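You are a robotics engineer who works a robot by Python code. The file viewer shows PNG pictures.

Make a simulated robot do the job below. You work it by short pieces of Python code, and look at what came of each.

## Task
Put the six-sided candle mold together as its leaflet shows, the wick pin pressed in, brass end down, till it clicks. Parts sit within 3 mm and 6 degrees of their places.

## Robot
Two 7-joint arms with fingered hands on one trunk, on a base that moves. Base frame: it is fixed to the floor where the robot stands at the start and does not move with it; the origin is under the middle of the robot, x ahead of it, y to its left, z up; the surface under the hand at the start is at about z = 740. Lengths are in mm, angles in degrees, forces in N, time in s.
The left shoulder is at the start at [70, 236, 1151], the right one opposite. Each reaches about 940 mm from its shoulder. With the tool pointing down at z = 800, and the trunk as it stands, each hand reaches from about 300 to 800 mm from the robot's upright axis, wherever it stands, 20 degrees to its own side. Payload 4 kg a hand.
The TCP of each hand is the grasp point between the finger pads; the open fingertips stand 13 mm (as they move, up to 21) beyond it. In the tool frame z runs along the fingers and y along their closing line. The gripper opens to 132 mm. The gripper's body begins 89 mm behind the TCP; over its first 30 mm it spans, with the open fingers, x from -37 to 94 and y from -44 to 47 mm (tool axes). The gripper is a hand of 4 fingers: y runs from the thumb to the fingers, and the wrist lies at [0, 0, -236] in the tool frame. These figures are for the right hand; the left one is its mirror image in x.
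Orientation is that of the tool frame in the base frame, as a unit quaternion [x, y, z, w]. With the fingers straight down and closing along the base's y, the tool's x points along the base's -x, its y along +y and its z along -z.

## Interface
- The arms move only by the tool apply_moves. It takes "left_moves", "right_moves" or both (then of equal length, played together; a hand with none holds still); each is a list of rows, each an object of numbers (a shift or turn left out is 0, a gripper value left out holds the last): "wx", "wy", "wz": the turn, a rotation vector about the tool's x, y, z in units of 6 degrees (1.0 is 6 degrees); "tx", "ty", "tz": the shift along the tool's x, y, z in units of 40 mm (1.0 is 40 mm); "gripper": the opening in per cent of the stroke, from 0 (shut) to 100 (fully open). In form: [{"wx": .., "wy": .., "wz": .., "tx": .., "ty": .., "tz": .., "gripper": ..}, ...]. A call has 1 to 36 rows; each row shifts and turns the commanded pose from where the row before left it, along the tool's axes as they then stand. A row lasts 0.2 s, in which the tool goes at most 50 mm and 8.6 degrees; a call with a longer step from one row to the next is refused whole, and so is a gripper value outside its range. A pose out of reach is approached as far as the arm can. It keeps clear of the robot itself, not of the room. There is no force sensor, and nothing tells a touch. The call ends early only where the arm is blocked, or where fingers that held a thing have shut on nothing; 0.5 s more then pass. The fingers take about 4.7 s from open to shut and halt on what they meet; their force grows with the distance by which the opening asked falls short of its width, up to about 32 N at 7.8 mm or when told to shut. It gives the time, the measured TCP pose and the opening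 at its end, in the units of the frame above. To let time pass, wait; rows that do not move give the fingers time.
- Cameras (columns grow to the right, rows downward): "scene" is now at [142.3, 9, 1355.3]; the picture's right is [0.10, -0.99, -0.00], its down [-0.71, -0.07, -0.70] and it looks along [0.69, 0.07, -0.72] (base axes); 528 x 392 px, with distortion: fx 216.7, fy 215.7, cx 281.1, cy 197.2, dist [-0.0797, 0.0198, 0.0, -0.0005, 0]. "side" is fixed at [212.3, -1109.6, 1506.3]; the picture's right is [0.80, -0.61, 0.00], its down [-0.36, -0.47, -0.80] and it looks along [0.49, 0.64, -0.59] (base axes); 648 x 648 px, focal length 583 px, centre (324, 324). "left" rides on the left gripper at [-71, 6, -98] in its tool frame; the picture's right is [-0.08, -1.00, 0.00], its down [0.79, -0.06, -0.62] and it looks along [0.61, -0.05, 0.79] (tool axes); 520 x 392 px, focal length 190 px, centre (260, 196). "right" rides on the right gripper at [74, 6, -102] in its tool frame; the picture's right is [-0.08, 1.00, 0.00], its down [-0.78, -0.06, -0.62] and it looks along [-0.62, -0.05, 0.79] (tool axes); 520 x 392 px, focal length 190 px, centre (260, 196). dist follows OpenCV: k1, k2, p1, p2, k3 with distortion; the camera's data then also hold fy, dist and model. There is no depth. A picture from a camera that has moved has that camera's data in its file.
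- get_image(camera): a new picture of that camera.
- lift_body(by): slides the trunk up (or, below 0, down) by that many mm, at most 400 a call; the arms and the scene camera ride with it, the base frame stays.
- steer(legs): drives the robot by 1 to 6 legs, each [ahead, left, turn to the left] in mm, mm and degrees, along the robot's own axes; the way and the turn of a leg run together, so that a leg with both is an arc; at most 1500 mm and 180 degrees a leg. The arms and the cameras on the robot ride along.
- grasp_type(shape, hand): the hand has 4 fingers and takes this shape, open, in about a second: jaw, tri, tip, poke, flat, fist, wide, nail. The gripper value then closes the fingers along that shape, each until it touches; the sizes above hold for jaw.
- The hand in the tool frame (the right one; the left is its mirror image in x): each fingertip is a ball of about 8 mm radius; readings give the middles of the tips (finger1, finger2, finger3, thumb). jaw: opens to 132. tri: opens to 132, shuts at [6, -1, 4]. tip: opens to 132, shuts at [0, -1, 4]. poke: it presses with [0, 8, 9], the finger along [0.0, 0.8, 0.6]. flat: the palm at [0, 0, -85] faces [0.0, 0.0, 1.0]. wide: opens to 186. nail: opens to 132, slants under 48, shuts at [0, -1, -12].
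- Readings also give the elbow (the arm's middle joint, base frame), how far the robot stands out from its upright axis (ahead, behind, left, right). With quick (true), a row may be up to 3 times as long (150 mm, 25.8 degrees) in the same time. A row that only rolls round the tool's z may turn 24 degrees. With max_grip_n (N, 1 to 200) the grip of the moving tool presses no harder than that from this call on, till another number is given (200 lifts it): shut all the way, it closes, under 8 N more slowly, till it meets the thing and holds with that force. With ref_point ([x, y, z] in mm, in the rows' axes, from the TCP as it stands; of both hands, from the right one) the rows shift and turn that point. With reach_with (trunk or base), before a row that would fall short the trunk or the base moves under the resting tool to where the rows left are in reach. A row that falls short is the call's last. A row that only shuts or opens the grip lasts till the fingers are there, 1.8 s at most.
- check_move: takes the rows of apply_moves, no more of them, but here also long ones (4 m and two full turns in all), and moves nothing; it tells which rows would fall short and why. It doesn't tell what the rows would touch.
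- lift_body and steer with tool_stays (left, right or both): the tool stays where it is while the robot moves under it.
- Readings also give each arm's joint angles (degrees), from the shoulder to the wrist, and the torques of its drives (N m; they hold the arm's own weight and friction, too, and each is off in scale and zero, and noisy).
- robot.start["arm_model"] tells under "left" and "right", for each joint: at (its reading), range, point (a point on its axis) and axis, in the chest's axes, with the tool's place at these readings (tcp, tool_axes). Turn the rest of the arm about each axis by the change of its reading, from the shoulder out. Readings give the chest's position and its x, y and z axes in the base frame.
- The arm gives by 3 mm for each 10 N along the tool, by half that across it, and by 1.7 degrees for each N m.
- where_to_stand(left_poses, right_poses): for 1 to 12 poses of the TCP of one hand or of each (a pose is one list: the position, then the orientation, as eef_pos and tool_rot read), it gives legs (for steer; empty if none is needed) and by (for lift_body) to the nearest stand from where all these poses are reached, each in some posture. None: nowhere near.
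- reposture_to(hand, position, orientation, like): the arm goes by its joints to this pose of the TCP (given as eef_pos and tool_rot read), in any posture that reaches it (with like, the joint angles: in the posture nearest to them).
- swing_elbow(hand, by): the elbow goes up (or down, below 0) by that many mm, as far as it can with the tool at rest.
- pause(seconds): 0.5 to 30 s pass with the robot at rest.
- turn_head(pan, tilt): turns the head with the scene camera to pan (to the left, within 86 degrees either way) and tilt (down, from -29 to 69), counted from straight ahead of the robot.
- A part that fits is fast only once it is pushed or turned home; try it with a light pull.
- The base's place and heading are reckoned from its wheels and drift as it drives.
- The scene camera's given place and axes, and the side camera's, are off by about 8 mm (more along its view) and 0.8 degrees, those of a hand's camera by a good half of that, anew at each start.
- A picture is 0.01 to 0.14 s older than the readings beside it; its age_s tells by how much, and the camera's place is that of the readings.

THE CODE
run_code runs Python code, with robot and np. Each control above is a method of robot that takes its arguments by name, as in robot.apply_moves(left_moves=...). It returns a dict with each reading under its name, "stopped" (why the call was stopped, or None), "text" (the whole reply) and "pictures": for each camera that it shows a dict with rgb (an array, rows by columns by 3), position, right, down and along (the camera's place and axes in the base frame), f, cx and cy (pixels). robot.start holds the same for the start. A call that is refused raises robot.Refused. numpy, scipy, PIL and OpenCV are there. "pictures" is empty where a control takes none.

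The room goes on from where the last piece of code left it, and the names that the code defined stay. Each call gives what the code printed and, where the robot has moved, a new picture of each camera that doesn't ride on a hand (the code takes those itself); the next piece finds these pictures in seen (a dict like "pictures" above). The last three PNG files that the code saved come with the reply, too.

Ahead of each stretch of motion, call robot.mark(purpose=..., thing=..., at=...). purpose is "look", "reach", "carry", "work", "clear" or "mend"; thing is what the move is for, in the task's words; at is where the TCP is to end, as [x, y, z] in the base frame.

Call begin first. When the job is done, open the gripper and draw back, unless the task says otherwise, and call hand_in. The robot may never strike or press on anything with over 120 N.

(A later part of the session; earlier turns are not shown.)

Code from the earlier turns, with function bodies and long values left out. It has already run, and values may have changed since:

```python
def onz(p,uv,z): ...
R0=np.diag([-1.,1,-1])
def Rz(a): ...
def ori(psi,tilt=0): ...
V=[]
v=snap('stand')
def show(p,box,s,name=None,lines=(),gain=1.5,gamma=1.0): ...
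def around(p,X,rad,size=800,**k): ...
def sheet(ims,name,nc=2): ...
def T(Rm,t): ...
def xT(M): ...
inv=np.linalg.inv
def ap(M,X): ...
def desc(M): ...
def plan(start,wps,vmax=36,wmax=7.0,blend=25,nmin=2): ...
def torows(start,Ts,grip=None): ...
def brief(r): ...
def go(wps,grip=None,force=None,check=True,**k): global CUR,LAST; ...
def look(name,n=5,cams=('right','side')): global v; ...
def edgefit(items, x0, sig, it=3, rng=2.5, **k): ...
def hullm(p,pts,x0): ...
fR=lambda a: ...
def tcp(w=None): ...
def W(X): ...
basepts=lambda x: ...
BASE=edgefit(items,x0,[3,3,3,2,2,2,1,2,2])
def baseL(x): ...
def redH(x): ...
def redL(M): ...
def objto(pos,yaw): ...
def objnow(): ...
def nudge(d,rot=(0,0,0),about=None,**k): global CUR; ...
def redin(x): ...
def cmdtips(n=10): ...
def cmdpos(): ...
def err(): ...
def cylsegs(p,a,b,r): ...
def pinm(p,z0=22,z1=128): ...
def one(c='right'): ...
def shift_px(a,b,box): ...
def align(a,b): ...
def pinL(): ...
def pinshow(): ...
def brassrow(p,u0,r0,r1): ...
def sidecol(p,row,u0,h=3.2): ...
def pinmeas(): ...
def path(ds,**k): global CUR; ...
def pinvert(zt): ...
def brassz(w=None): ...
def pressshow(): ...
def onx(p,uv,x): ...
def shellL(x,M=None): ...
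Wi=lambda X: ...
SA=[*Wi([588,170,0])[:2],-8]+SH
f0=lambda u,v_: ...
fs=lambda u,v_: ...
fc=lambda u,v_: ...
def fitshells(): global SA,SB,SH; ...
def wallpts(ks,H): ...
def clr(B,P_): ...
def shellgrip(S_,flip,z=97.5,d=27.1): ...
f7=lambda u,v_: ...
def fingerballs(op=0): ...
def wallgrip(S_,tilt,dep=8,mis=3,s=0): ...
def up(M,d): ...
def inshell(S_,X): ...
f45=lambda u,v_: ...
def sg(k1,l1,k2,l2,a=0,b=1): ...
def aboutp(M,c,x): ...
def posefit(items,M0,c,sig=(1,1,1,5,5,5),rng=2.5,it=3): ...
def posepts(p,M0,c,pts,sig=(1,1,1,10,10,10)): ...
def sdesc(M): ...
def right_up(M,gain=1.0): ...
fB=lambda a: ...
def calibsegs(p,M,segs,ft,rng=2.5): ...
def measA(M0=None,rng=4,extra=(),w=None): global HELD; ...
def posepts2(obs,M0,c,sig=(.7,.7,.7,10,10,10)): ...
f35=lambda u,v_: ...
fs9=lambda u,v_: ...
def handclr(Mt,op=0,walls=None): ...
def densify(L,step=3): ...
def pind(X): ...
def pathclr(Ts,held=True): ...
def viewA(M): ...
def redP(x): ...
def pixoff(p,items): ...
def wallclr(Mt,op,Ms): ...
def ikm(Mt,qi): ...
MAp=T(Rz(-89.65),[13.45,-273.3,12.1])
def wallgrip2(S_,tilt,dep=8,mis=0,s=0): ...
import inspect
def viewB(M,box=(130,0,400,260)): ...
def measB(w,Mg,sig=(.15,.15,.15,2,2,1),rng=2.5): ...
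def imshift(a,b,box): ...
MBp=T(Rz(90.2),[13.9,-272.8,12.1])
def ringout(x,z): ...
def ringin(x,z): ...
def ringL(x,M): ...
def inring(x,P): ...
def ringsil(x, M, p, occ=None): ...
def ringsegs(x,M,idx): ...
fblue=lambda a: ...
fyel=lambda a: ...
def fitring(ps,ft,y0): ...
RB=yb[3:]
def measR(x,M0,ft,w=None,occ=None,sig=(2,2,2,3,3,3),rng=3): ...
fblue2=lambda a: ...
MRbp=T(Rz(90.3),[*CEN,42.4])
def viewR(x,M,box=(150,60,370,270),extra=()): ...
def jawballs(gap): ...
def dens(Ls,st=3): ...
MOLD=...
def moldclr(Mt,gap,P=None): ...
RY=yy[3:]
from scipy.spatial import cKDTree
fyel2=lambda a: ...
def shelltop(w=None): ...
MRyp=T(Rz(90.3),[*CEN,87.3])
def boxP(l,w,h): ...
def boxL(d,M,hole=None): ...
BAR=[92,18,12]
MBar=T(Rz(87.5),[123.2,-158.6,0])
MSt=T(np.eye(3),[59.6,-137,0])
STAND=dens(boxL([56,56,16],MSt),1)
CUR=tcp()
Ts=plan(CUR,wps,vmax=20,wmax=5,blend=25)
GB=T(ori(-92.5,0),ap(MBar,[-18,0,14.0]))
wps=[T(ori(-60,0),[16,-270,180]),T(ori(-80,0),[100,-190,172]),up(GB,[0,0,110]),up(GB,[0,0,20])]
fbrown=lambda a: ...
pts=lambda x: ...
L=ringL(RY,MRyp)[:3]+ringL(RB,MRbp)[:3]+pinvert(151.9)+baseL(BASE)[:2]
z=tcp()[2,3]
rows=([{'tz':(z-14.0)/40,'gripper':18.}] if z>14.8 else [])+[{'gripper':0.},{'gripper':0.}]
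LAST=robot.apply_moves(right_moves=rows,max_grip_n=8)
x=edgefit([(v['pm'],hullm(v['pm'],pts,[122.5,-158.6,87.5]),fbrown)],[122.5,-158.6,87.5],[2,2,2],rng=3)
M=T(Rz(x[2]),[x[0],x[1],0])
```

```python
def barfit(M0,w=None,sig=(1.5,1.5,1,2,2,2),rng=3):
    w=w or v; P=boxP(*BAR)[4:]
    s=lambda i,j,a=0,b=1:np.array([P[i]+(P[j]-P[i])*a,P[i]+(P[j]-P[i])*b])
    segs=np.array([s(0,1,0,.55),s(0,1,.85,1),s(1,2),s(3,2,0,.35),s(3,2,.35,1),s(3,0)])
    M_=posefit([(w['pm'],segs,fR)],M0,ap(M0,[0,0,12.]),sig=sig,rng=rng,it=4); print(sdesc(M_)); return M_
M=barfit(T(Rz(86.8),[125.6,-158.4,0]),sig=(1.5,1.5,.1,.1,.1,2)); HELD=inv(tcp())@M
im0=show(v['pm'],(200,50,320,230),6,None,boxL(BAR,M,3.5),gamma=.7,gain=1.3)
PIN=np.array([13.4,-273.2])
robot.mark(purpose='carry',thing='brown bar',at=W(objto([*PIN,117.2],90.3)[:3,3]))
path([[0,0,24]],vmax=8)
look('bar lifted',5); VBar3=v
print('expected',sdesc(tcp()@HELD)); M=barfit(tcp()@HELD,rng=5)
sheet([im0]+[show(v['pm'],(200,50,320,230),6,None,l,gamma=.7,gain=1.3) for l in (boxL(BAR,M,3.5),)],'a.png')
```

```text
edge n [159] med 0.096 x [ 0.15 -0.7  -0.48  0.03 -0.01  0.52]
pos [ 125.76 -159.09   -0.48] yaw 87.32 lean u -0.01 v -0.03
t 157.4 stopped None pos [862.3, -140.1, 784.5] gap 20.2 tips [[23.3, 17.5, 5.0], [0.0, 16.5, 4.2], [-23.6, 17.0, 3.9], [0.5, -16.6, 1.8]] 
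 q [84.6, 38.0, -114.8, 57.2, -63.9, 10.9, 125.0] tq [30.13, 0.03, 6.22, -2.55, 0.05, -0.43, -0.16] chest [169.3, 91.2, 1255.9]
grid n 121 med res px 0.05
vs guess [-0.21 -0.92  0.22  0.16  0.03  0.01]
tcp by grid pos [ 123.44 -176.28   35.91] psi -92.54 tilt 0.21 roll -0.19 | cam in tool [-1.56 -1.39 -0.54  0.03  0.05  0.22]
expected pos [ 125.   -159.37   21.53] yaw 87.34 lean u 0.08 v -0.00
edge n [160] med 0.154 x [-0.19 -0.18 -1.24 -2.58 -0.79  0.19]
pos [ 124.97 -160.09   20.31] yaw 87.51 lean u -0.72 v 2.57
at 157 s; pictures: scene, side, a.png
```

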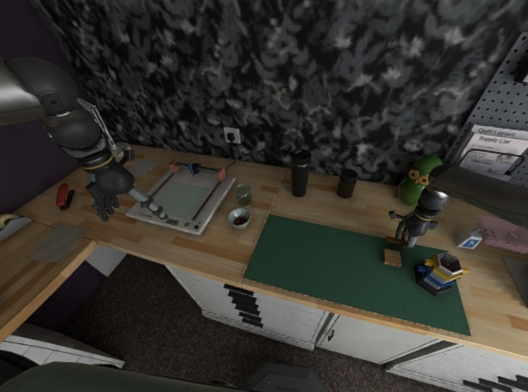

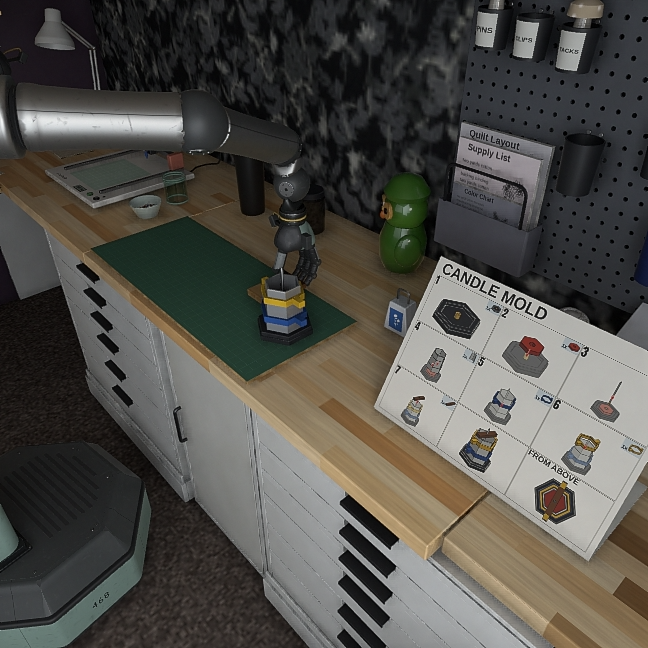

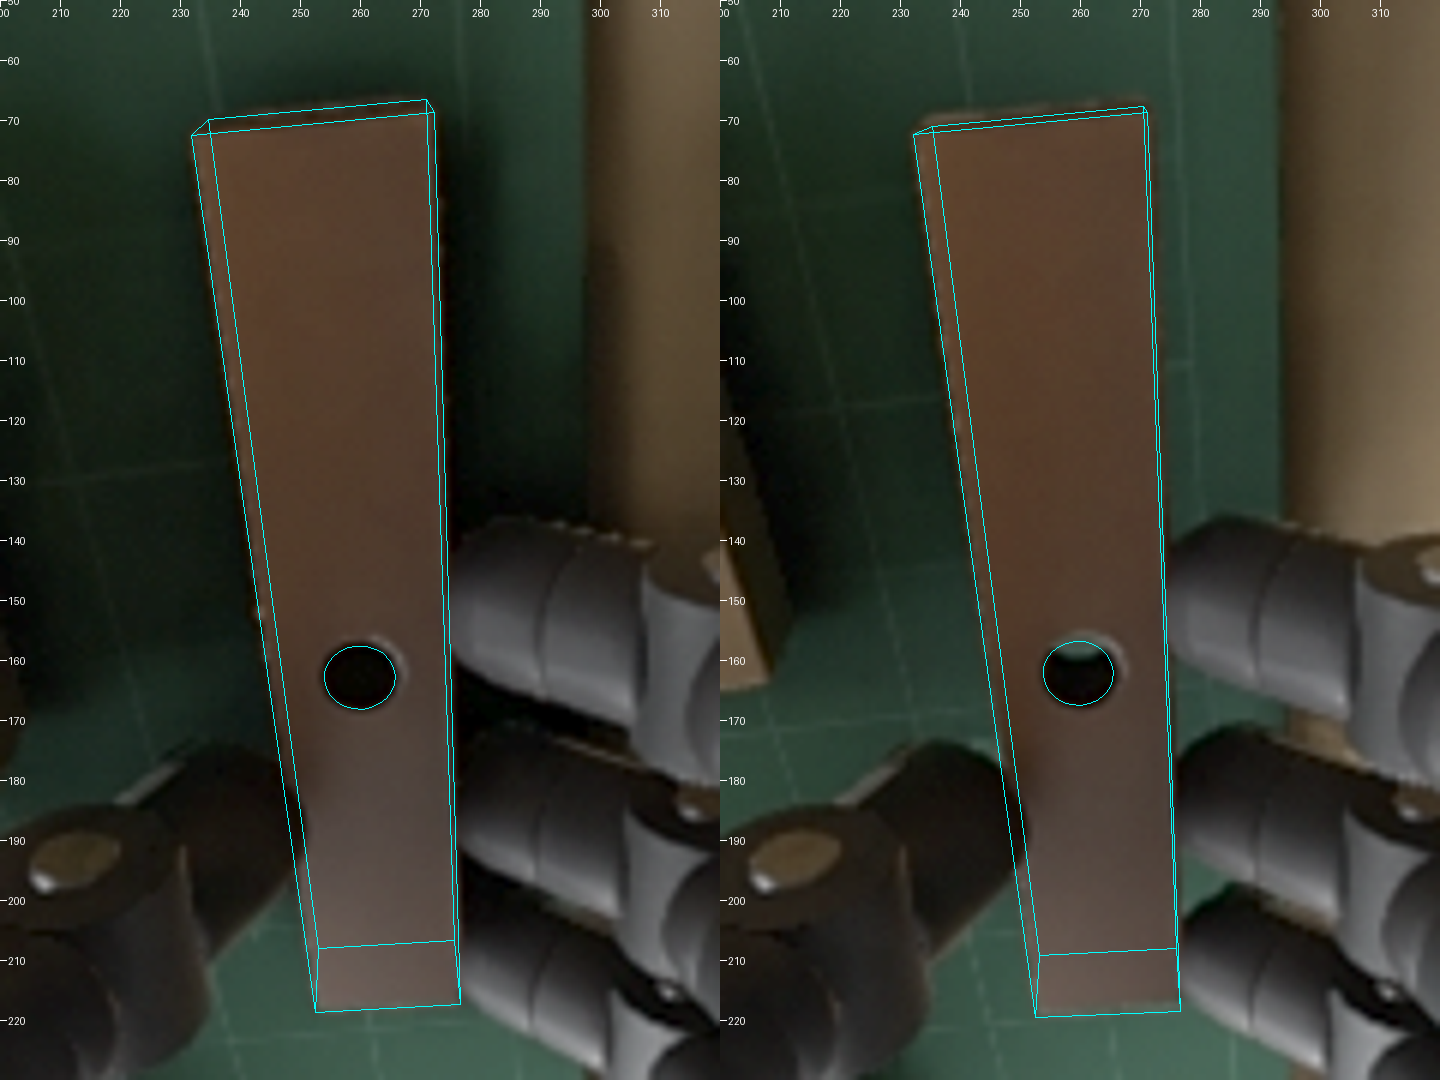

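```python
wY=[w for w in V if w.get('name')=='yellow released'][0]
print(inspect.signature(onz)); tip=onz(wY['pm'],[256.3,256.0],151.9); print(tip)
PIN=np.array([13.4,-273.0])
CUR=tcp()
wps=[objto([118,-166,135],88),objto([75,-213,172],89.5),objto([*PIN,172],90.3),objto([*PIN,158],90.3)]
Ts=plan(CUR,wps,vmax=20,wmax=5,blend=20)
BP=dens(boxL(BAR,np.eye(4)))
MOLD2=np.vstack([MOLD,dens(ringL(RY,MRyp))]); tree=cKDTree(MOLD2)
cl=[(moldclr(t,16,MOLD2),float(tree.query(ap(t@HELD,BP))[0].min().round(1))) for t in Ts]; print(cl)
c=robot.check_move(right_moves=torows(CUR,Ts+[objto([*PIN,117],90.3)]))['text']; print(c[:100])
if c.startswith('every row') and np.min(cl[:-2])>9:
    go(wps,check=False,vmax=20,wmax=5,blend=20)
    look('bar over',5); VBar4=v
    print('expected',sdesc(tcp()@HELD))
    def viewBar(M):
        L=boxL(BAR,M,3.5)+[l for s in (MAp,MBp) for l in shellL(SA,s)[1:2]]+ringL(RY,MRyp)[:1]+pinvert(151.9)
        sheet([show(v['pm'],(185,50,335,230),5.5,None,l,gamma=.7,gain=1.2) for l in ([],L)],'a.png')
        sheet([show(v['sm'],(250,235,320,315),11,None,l,gamma=.7,gain=1.2) for l in ([],L)],'b.png')
    viewBar(tcp()@HELD)
```

```text
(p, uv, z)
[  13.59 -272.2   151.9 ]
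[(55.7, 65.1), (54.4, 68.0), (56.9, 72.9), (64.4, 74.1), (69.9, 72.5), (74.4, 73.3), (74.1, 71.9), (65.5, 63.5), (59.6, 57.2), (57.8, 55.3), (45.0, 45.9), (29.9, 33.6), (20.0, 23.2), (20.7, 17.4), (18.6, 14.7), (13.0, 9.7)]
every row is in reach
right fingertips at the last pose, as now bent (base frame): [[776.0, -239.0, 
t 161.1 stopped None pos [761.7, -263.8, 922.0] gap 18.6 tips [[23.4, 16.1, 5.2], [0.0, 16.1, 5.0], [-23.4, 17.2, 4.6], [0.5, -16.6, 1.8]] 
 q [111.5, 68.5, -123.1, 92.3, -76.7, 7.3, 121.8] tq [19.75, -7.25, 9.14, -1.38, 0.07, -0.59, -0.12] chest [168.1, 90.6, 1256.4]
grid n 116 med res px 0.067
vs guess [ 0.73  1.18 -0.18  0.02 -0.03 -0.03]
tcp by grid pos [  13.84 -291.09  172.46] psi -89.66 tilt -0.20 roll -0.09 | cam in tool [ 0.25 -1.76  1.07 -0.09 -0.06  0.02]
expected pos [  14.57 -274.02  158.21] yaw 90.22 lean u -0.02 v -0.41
at 161 s; pictures: scene, side, a.png, b.png
```

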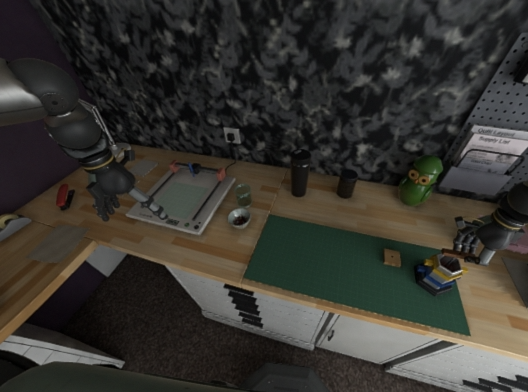

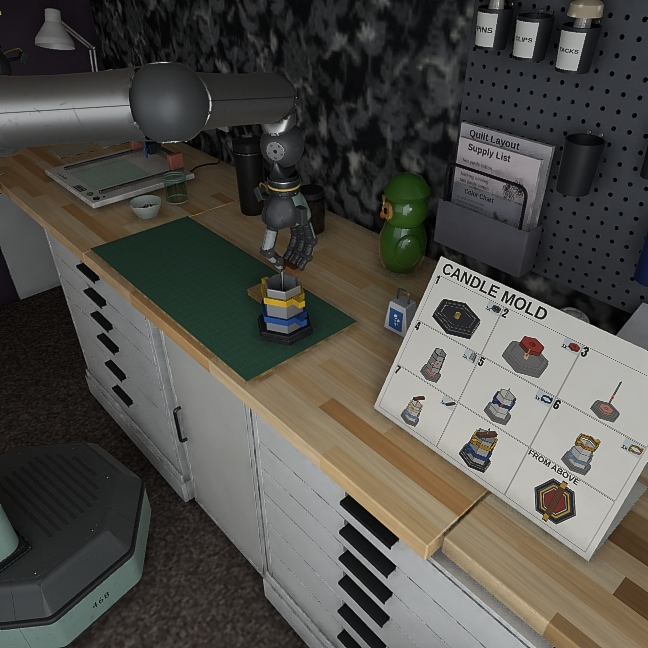

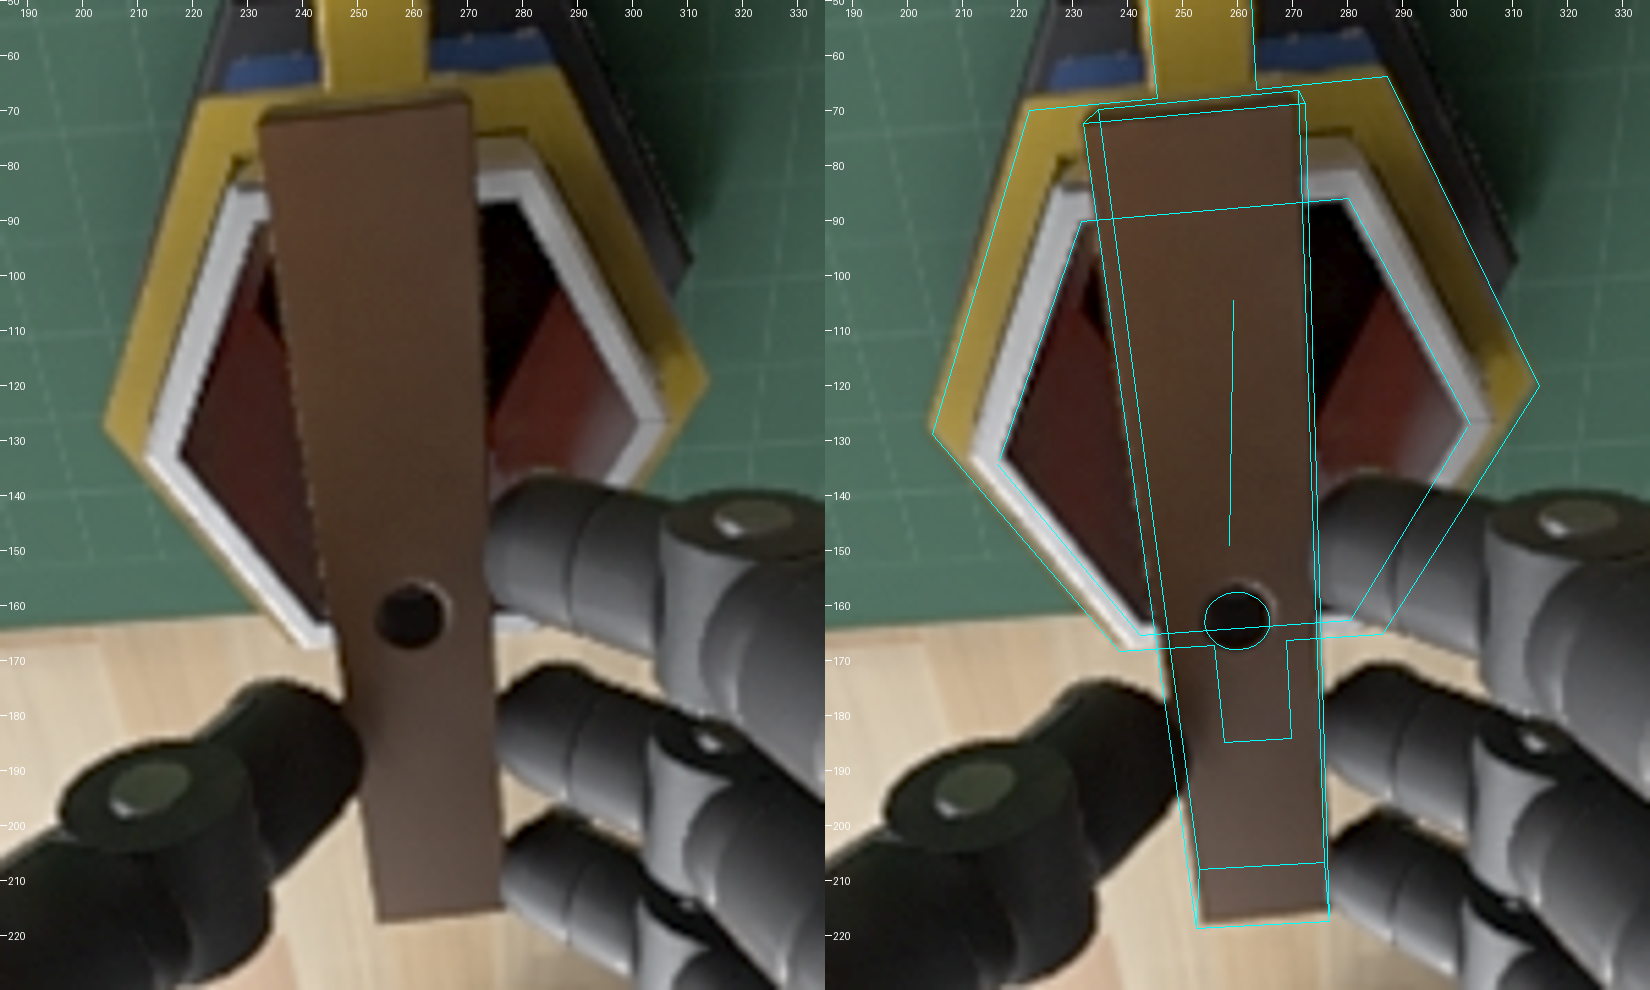

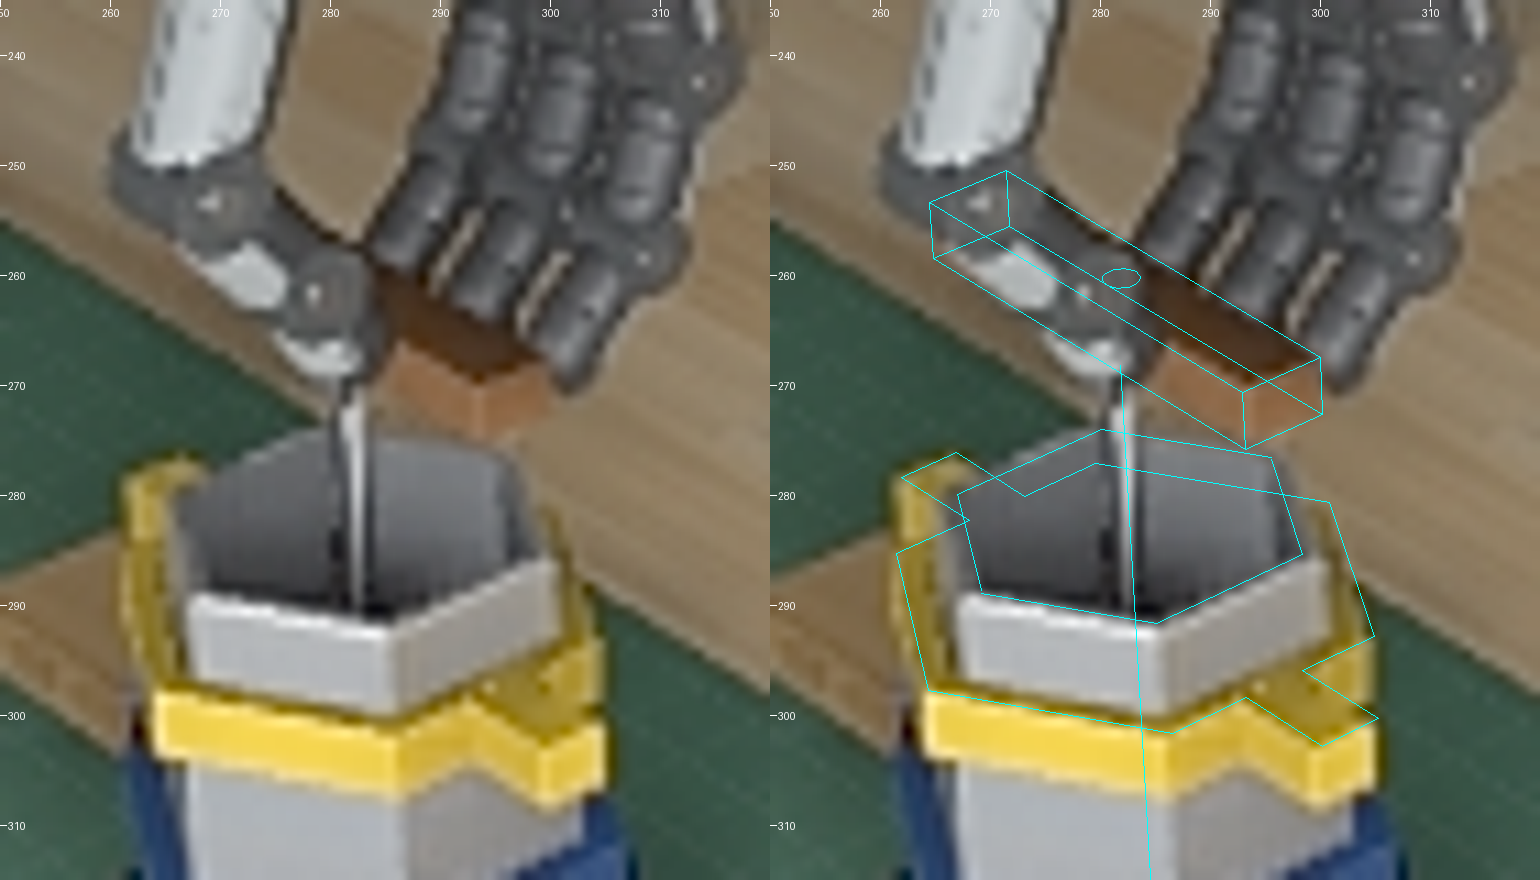

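```python
HELD=inv(tcp())@up(tcp()@HELD,[-0.15,0.4,0])
path([[-0.9,0.8,-3.5],[-0.9,0.8,-11]],vmax=3)
look('bar 147',5)
print('expected',sdesc(tcp()@HELD)); print(imshift(VBar4['pm'],v['pm'],(250,152,270,172))); viewBar(tcp()@HELD); err()
```

```text
t 162.5 stopped None pos [759.7, -261.7, 909.9] gap 18.6 tips [[23.4, 16.1, 5.2], [0.0, 16.1, 5.0], [-23.4, 17.2, 4.6], [0.5, -16.6, 1.8]] 
 q [110.0, 68.2, -123.1, 92.1, -75.2, 6.9, 122.1] tq [18.17, -7.67, 8.65, -1.84, 0.16, -0.37, -0.13] chest [167.6, 90.3, 1256.4]
grid n 116 med res px 0.053
vs guess [-1.04 -0.26 -0.41 -0.1   0.01  0.03]
tcp by grid pos [  13.47 -289.79  162.03] psi -89.69 tilt -0.20 roll -0.09 | cam in tool [-1.09  0.68 -0.32  0.    0.12  0.03]
expected pos [  14.05 -272.32  147.78] yaw 90.20 lean u -0.02 v -0.41
(array([-0.05,  0.  ]), 0.99)
actual-cmd [ 0.67  1.   -0.12]
at 163 s; pictures: scene, side, a.png, b.png
```

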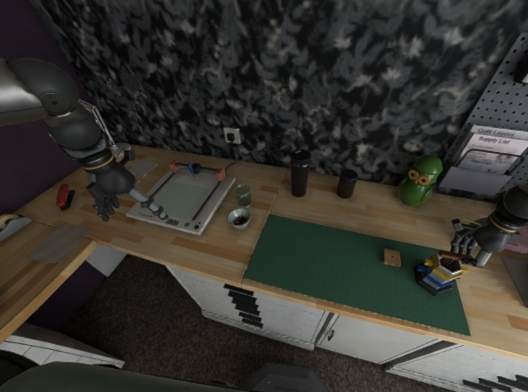

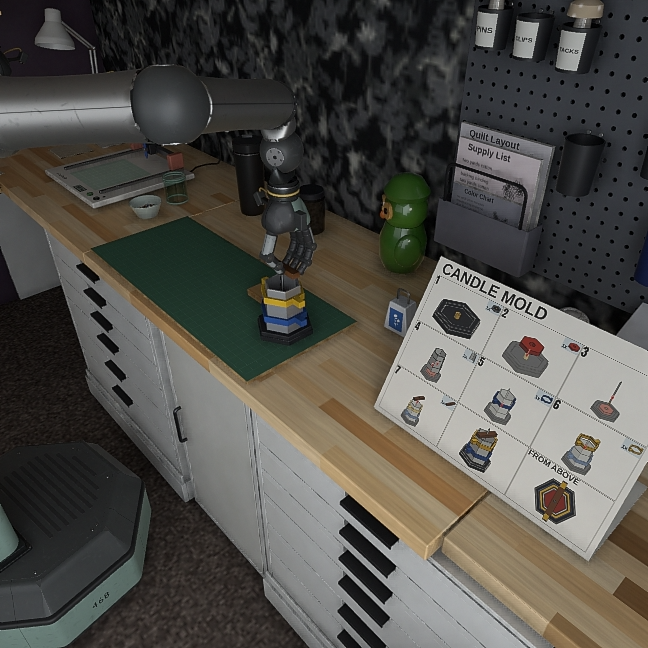

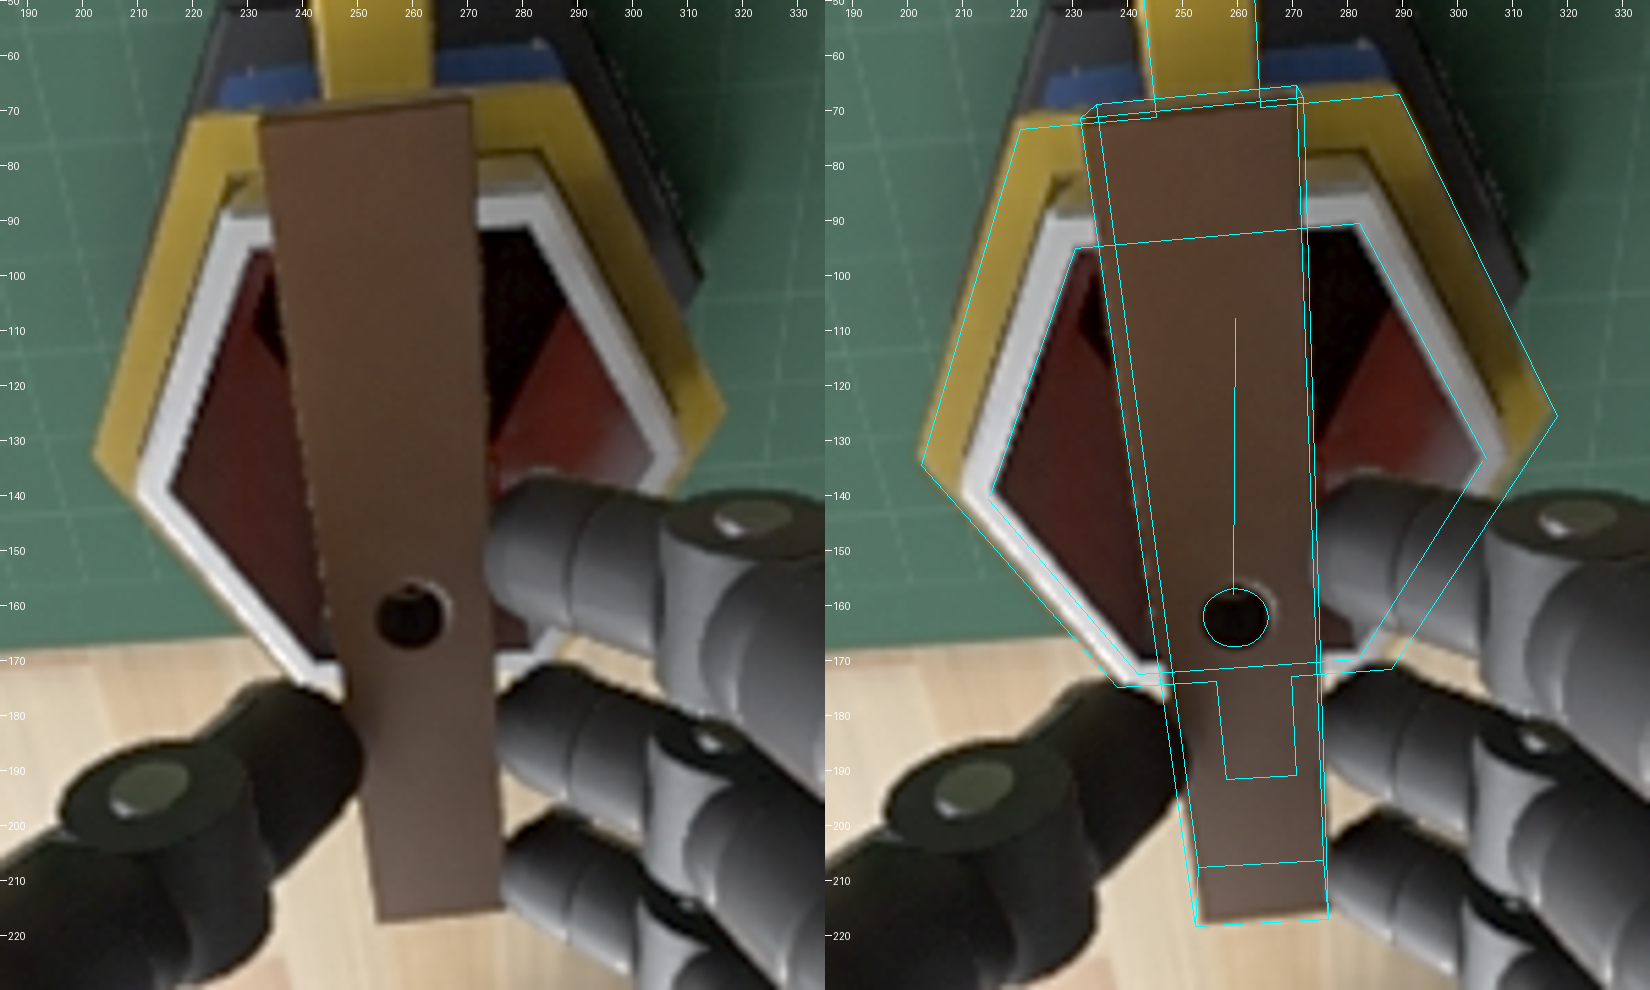

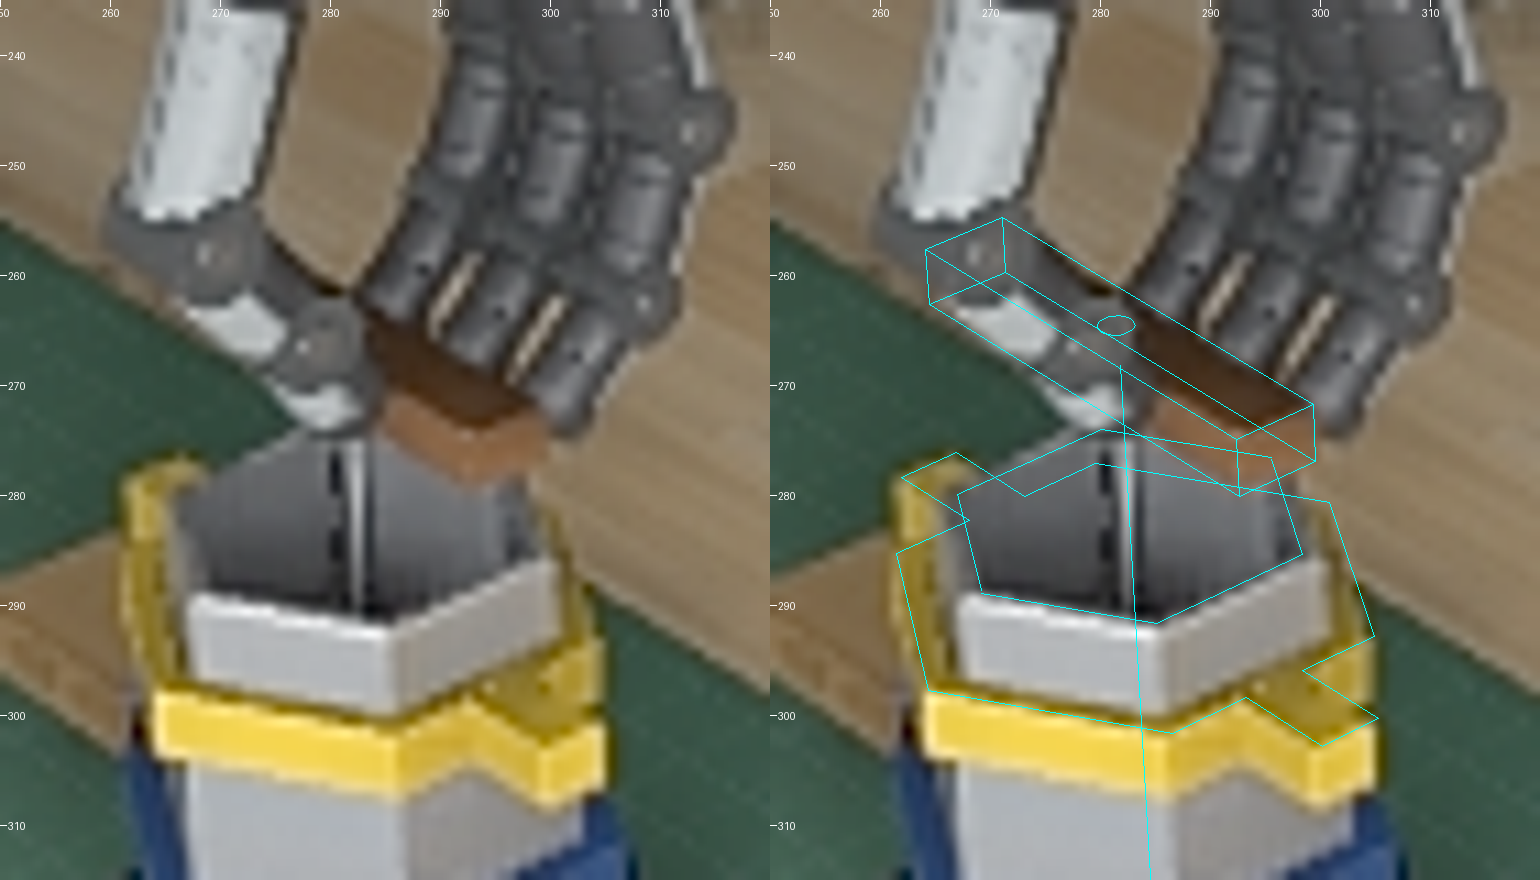

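```python
path([[-0.4,-0.2,-4],[-0.4,-0.3,-29.8]],vmax=5)
look('bar 118',5)
print('expected',sdesc(tcp()@HELD)); print(imshift(VBar4['pm'],v['pm'],(248,205,275,225)),imshift(VBar4['sm'],v['sm'],(258,325,315,348))); viewBar(tcp()@HELD); err()
```

```text
t 164.4 stopped None pos [759.6, -263.1, 881.6] gap 17.2 tips [[23.4, 16.1, 5.2], [0.0, 16.1, 5.0], [-22.5, 16.5, 5.2], [0.5, -16.6, 1.8]] 
 q [106.1, 67.9, -123.4, 91.2, -71.3, 5.7, 122.0] tq [17.77, -5.53, 7.97, -1.88, -0.16, -0.32, -0.14] chest [167.9, 90.3, 1256.4]
grid n 104 med res px 0.077
vs guess [-0.78 -0.87 -0.26  0.07  0.03  0.04]
tcp by grid pos [  12.33 -290.76  132.93] psi -89.71 tilt -0.26 roll -0.10 | cam in tool [-1.69  0.4   0.06  0.08 -0.05  0.03]
expected pos [  12.92 -273.28  118.7 ] yaw 90.18 lean u -0.01 v -0.46
(array([-0.65, -0.62]), 0.99) (array([-0.01,  0.  ]), 1.0)
actual-cmd [0.08 0.52 0.53]
at 164 s; pictures: scene, side, a.png, b.png
```

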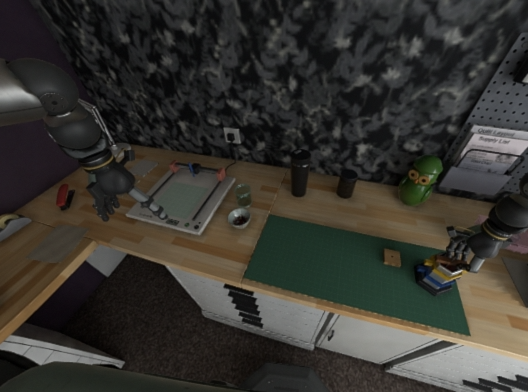

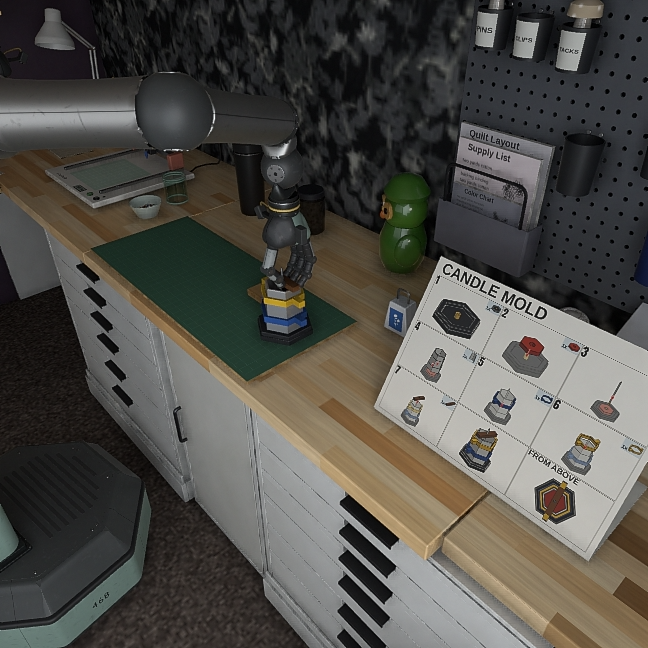

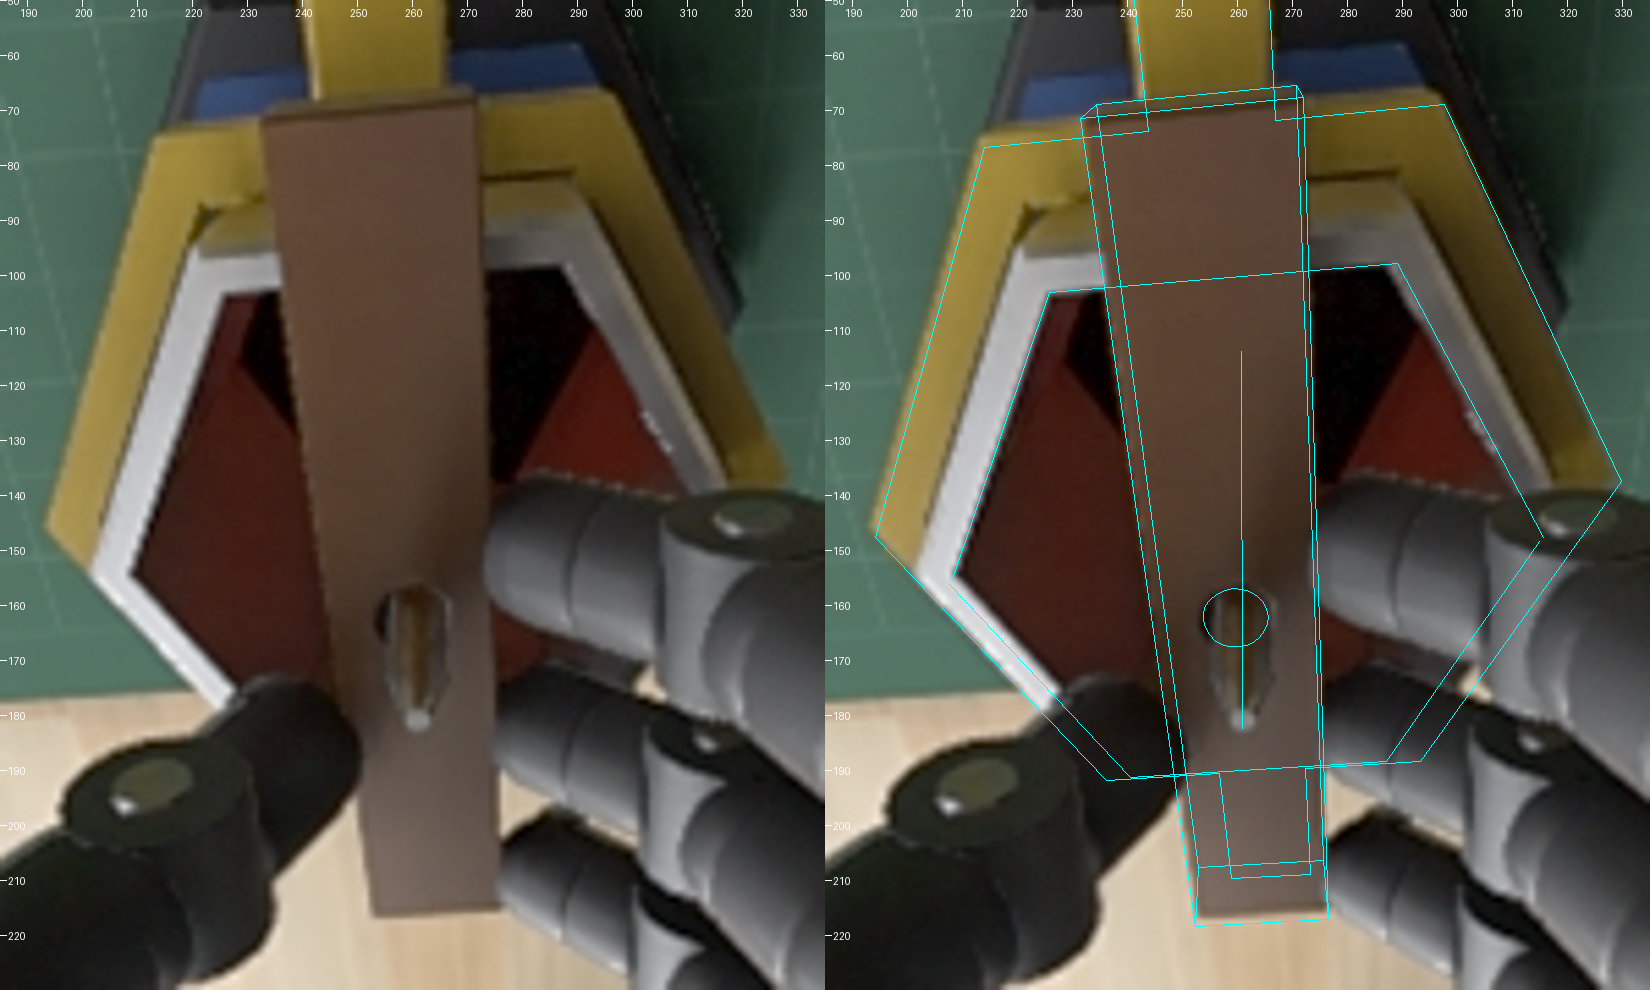

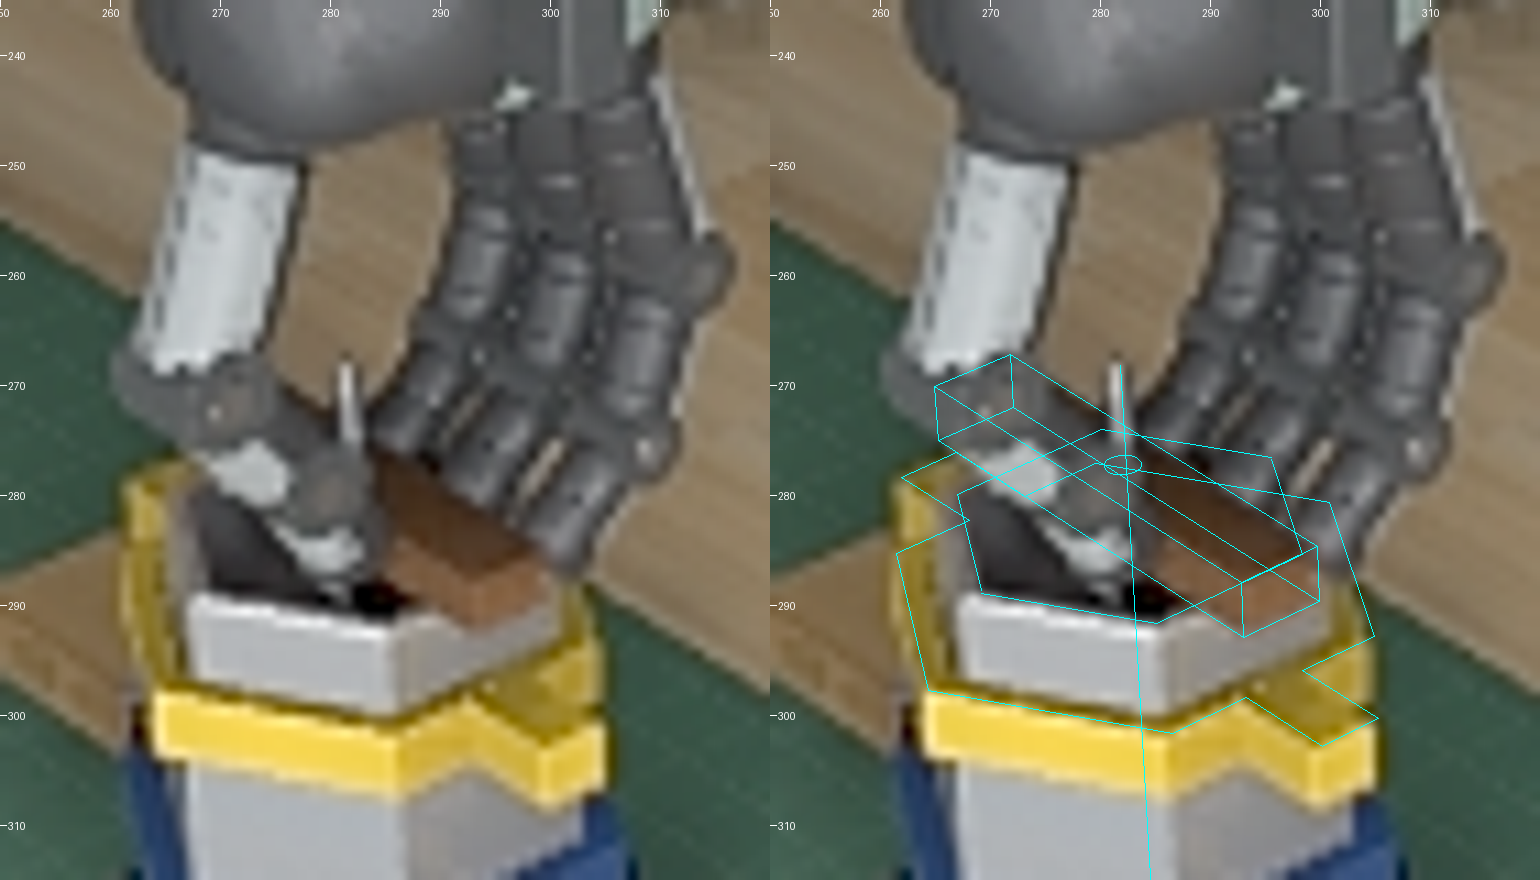

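```python
G=tcp()
LAST=robot.apply_moves(right_moves=torows(G,[up(G,[0.4,0.1,-1.4])])+[{'gripper':27.}]); brief(LAST)
look('bar released',5)
MBarp=T(Rz(90.3),[13.5,-273,117.2])
M=barfit(MBarp,sig=(1.5,1.5,.3,.3,.3,3)); viewBar(M)
```

```text
t 166.1 stopped None pos [760.8, -263.8, 880.8] gap 34.0 tips [[22.7, 26.0, 4.9], [-0.2, 24.9, 5.1], [-22.9, 26.1, 6.8], [0.7, -27.1, 3.8]] 
 q [105.9, 67.8, -123.4, 91.1, -71.2, 5.7, 121.9] tq [19.79, -5.46, 9.05, -1.34, 0.09, -0.41, -0.17] chest [167.7, 90.3, 1256.4]
grid n 101 med res px 0.076
vs guess [ 0.57  0.51  0.26 -0.09  0.02 -0.04]
tcp by grid pos [  12.44 -290.99  132.08] psi -89.67 tilt -0.22 roll -0.10 | cam in tool [-0.36 -1.18  0.34  0.05  0.17  0.21]
edge n [160] med 0.245 x [-0.59 -0.76 -1.36 -0.01  0.02 -0.07]
pos [  12.91 -273.77  115.84] yaw 90.23 lean u 0.02 v 0.01
at 166 s; pictures: scene, side, a.png, b.png
```

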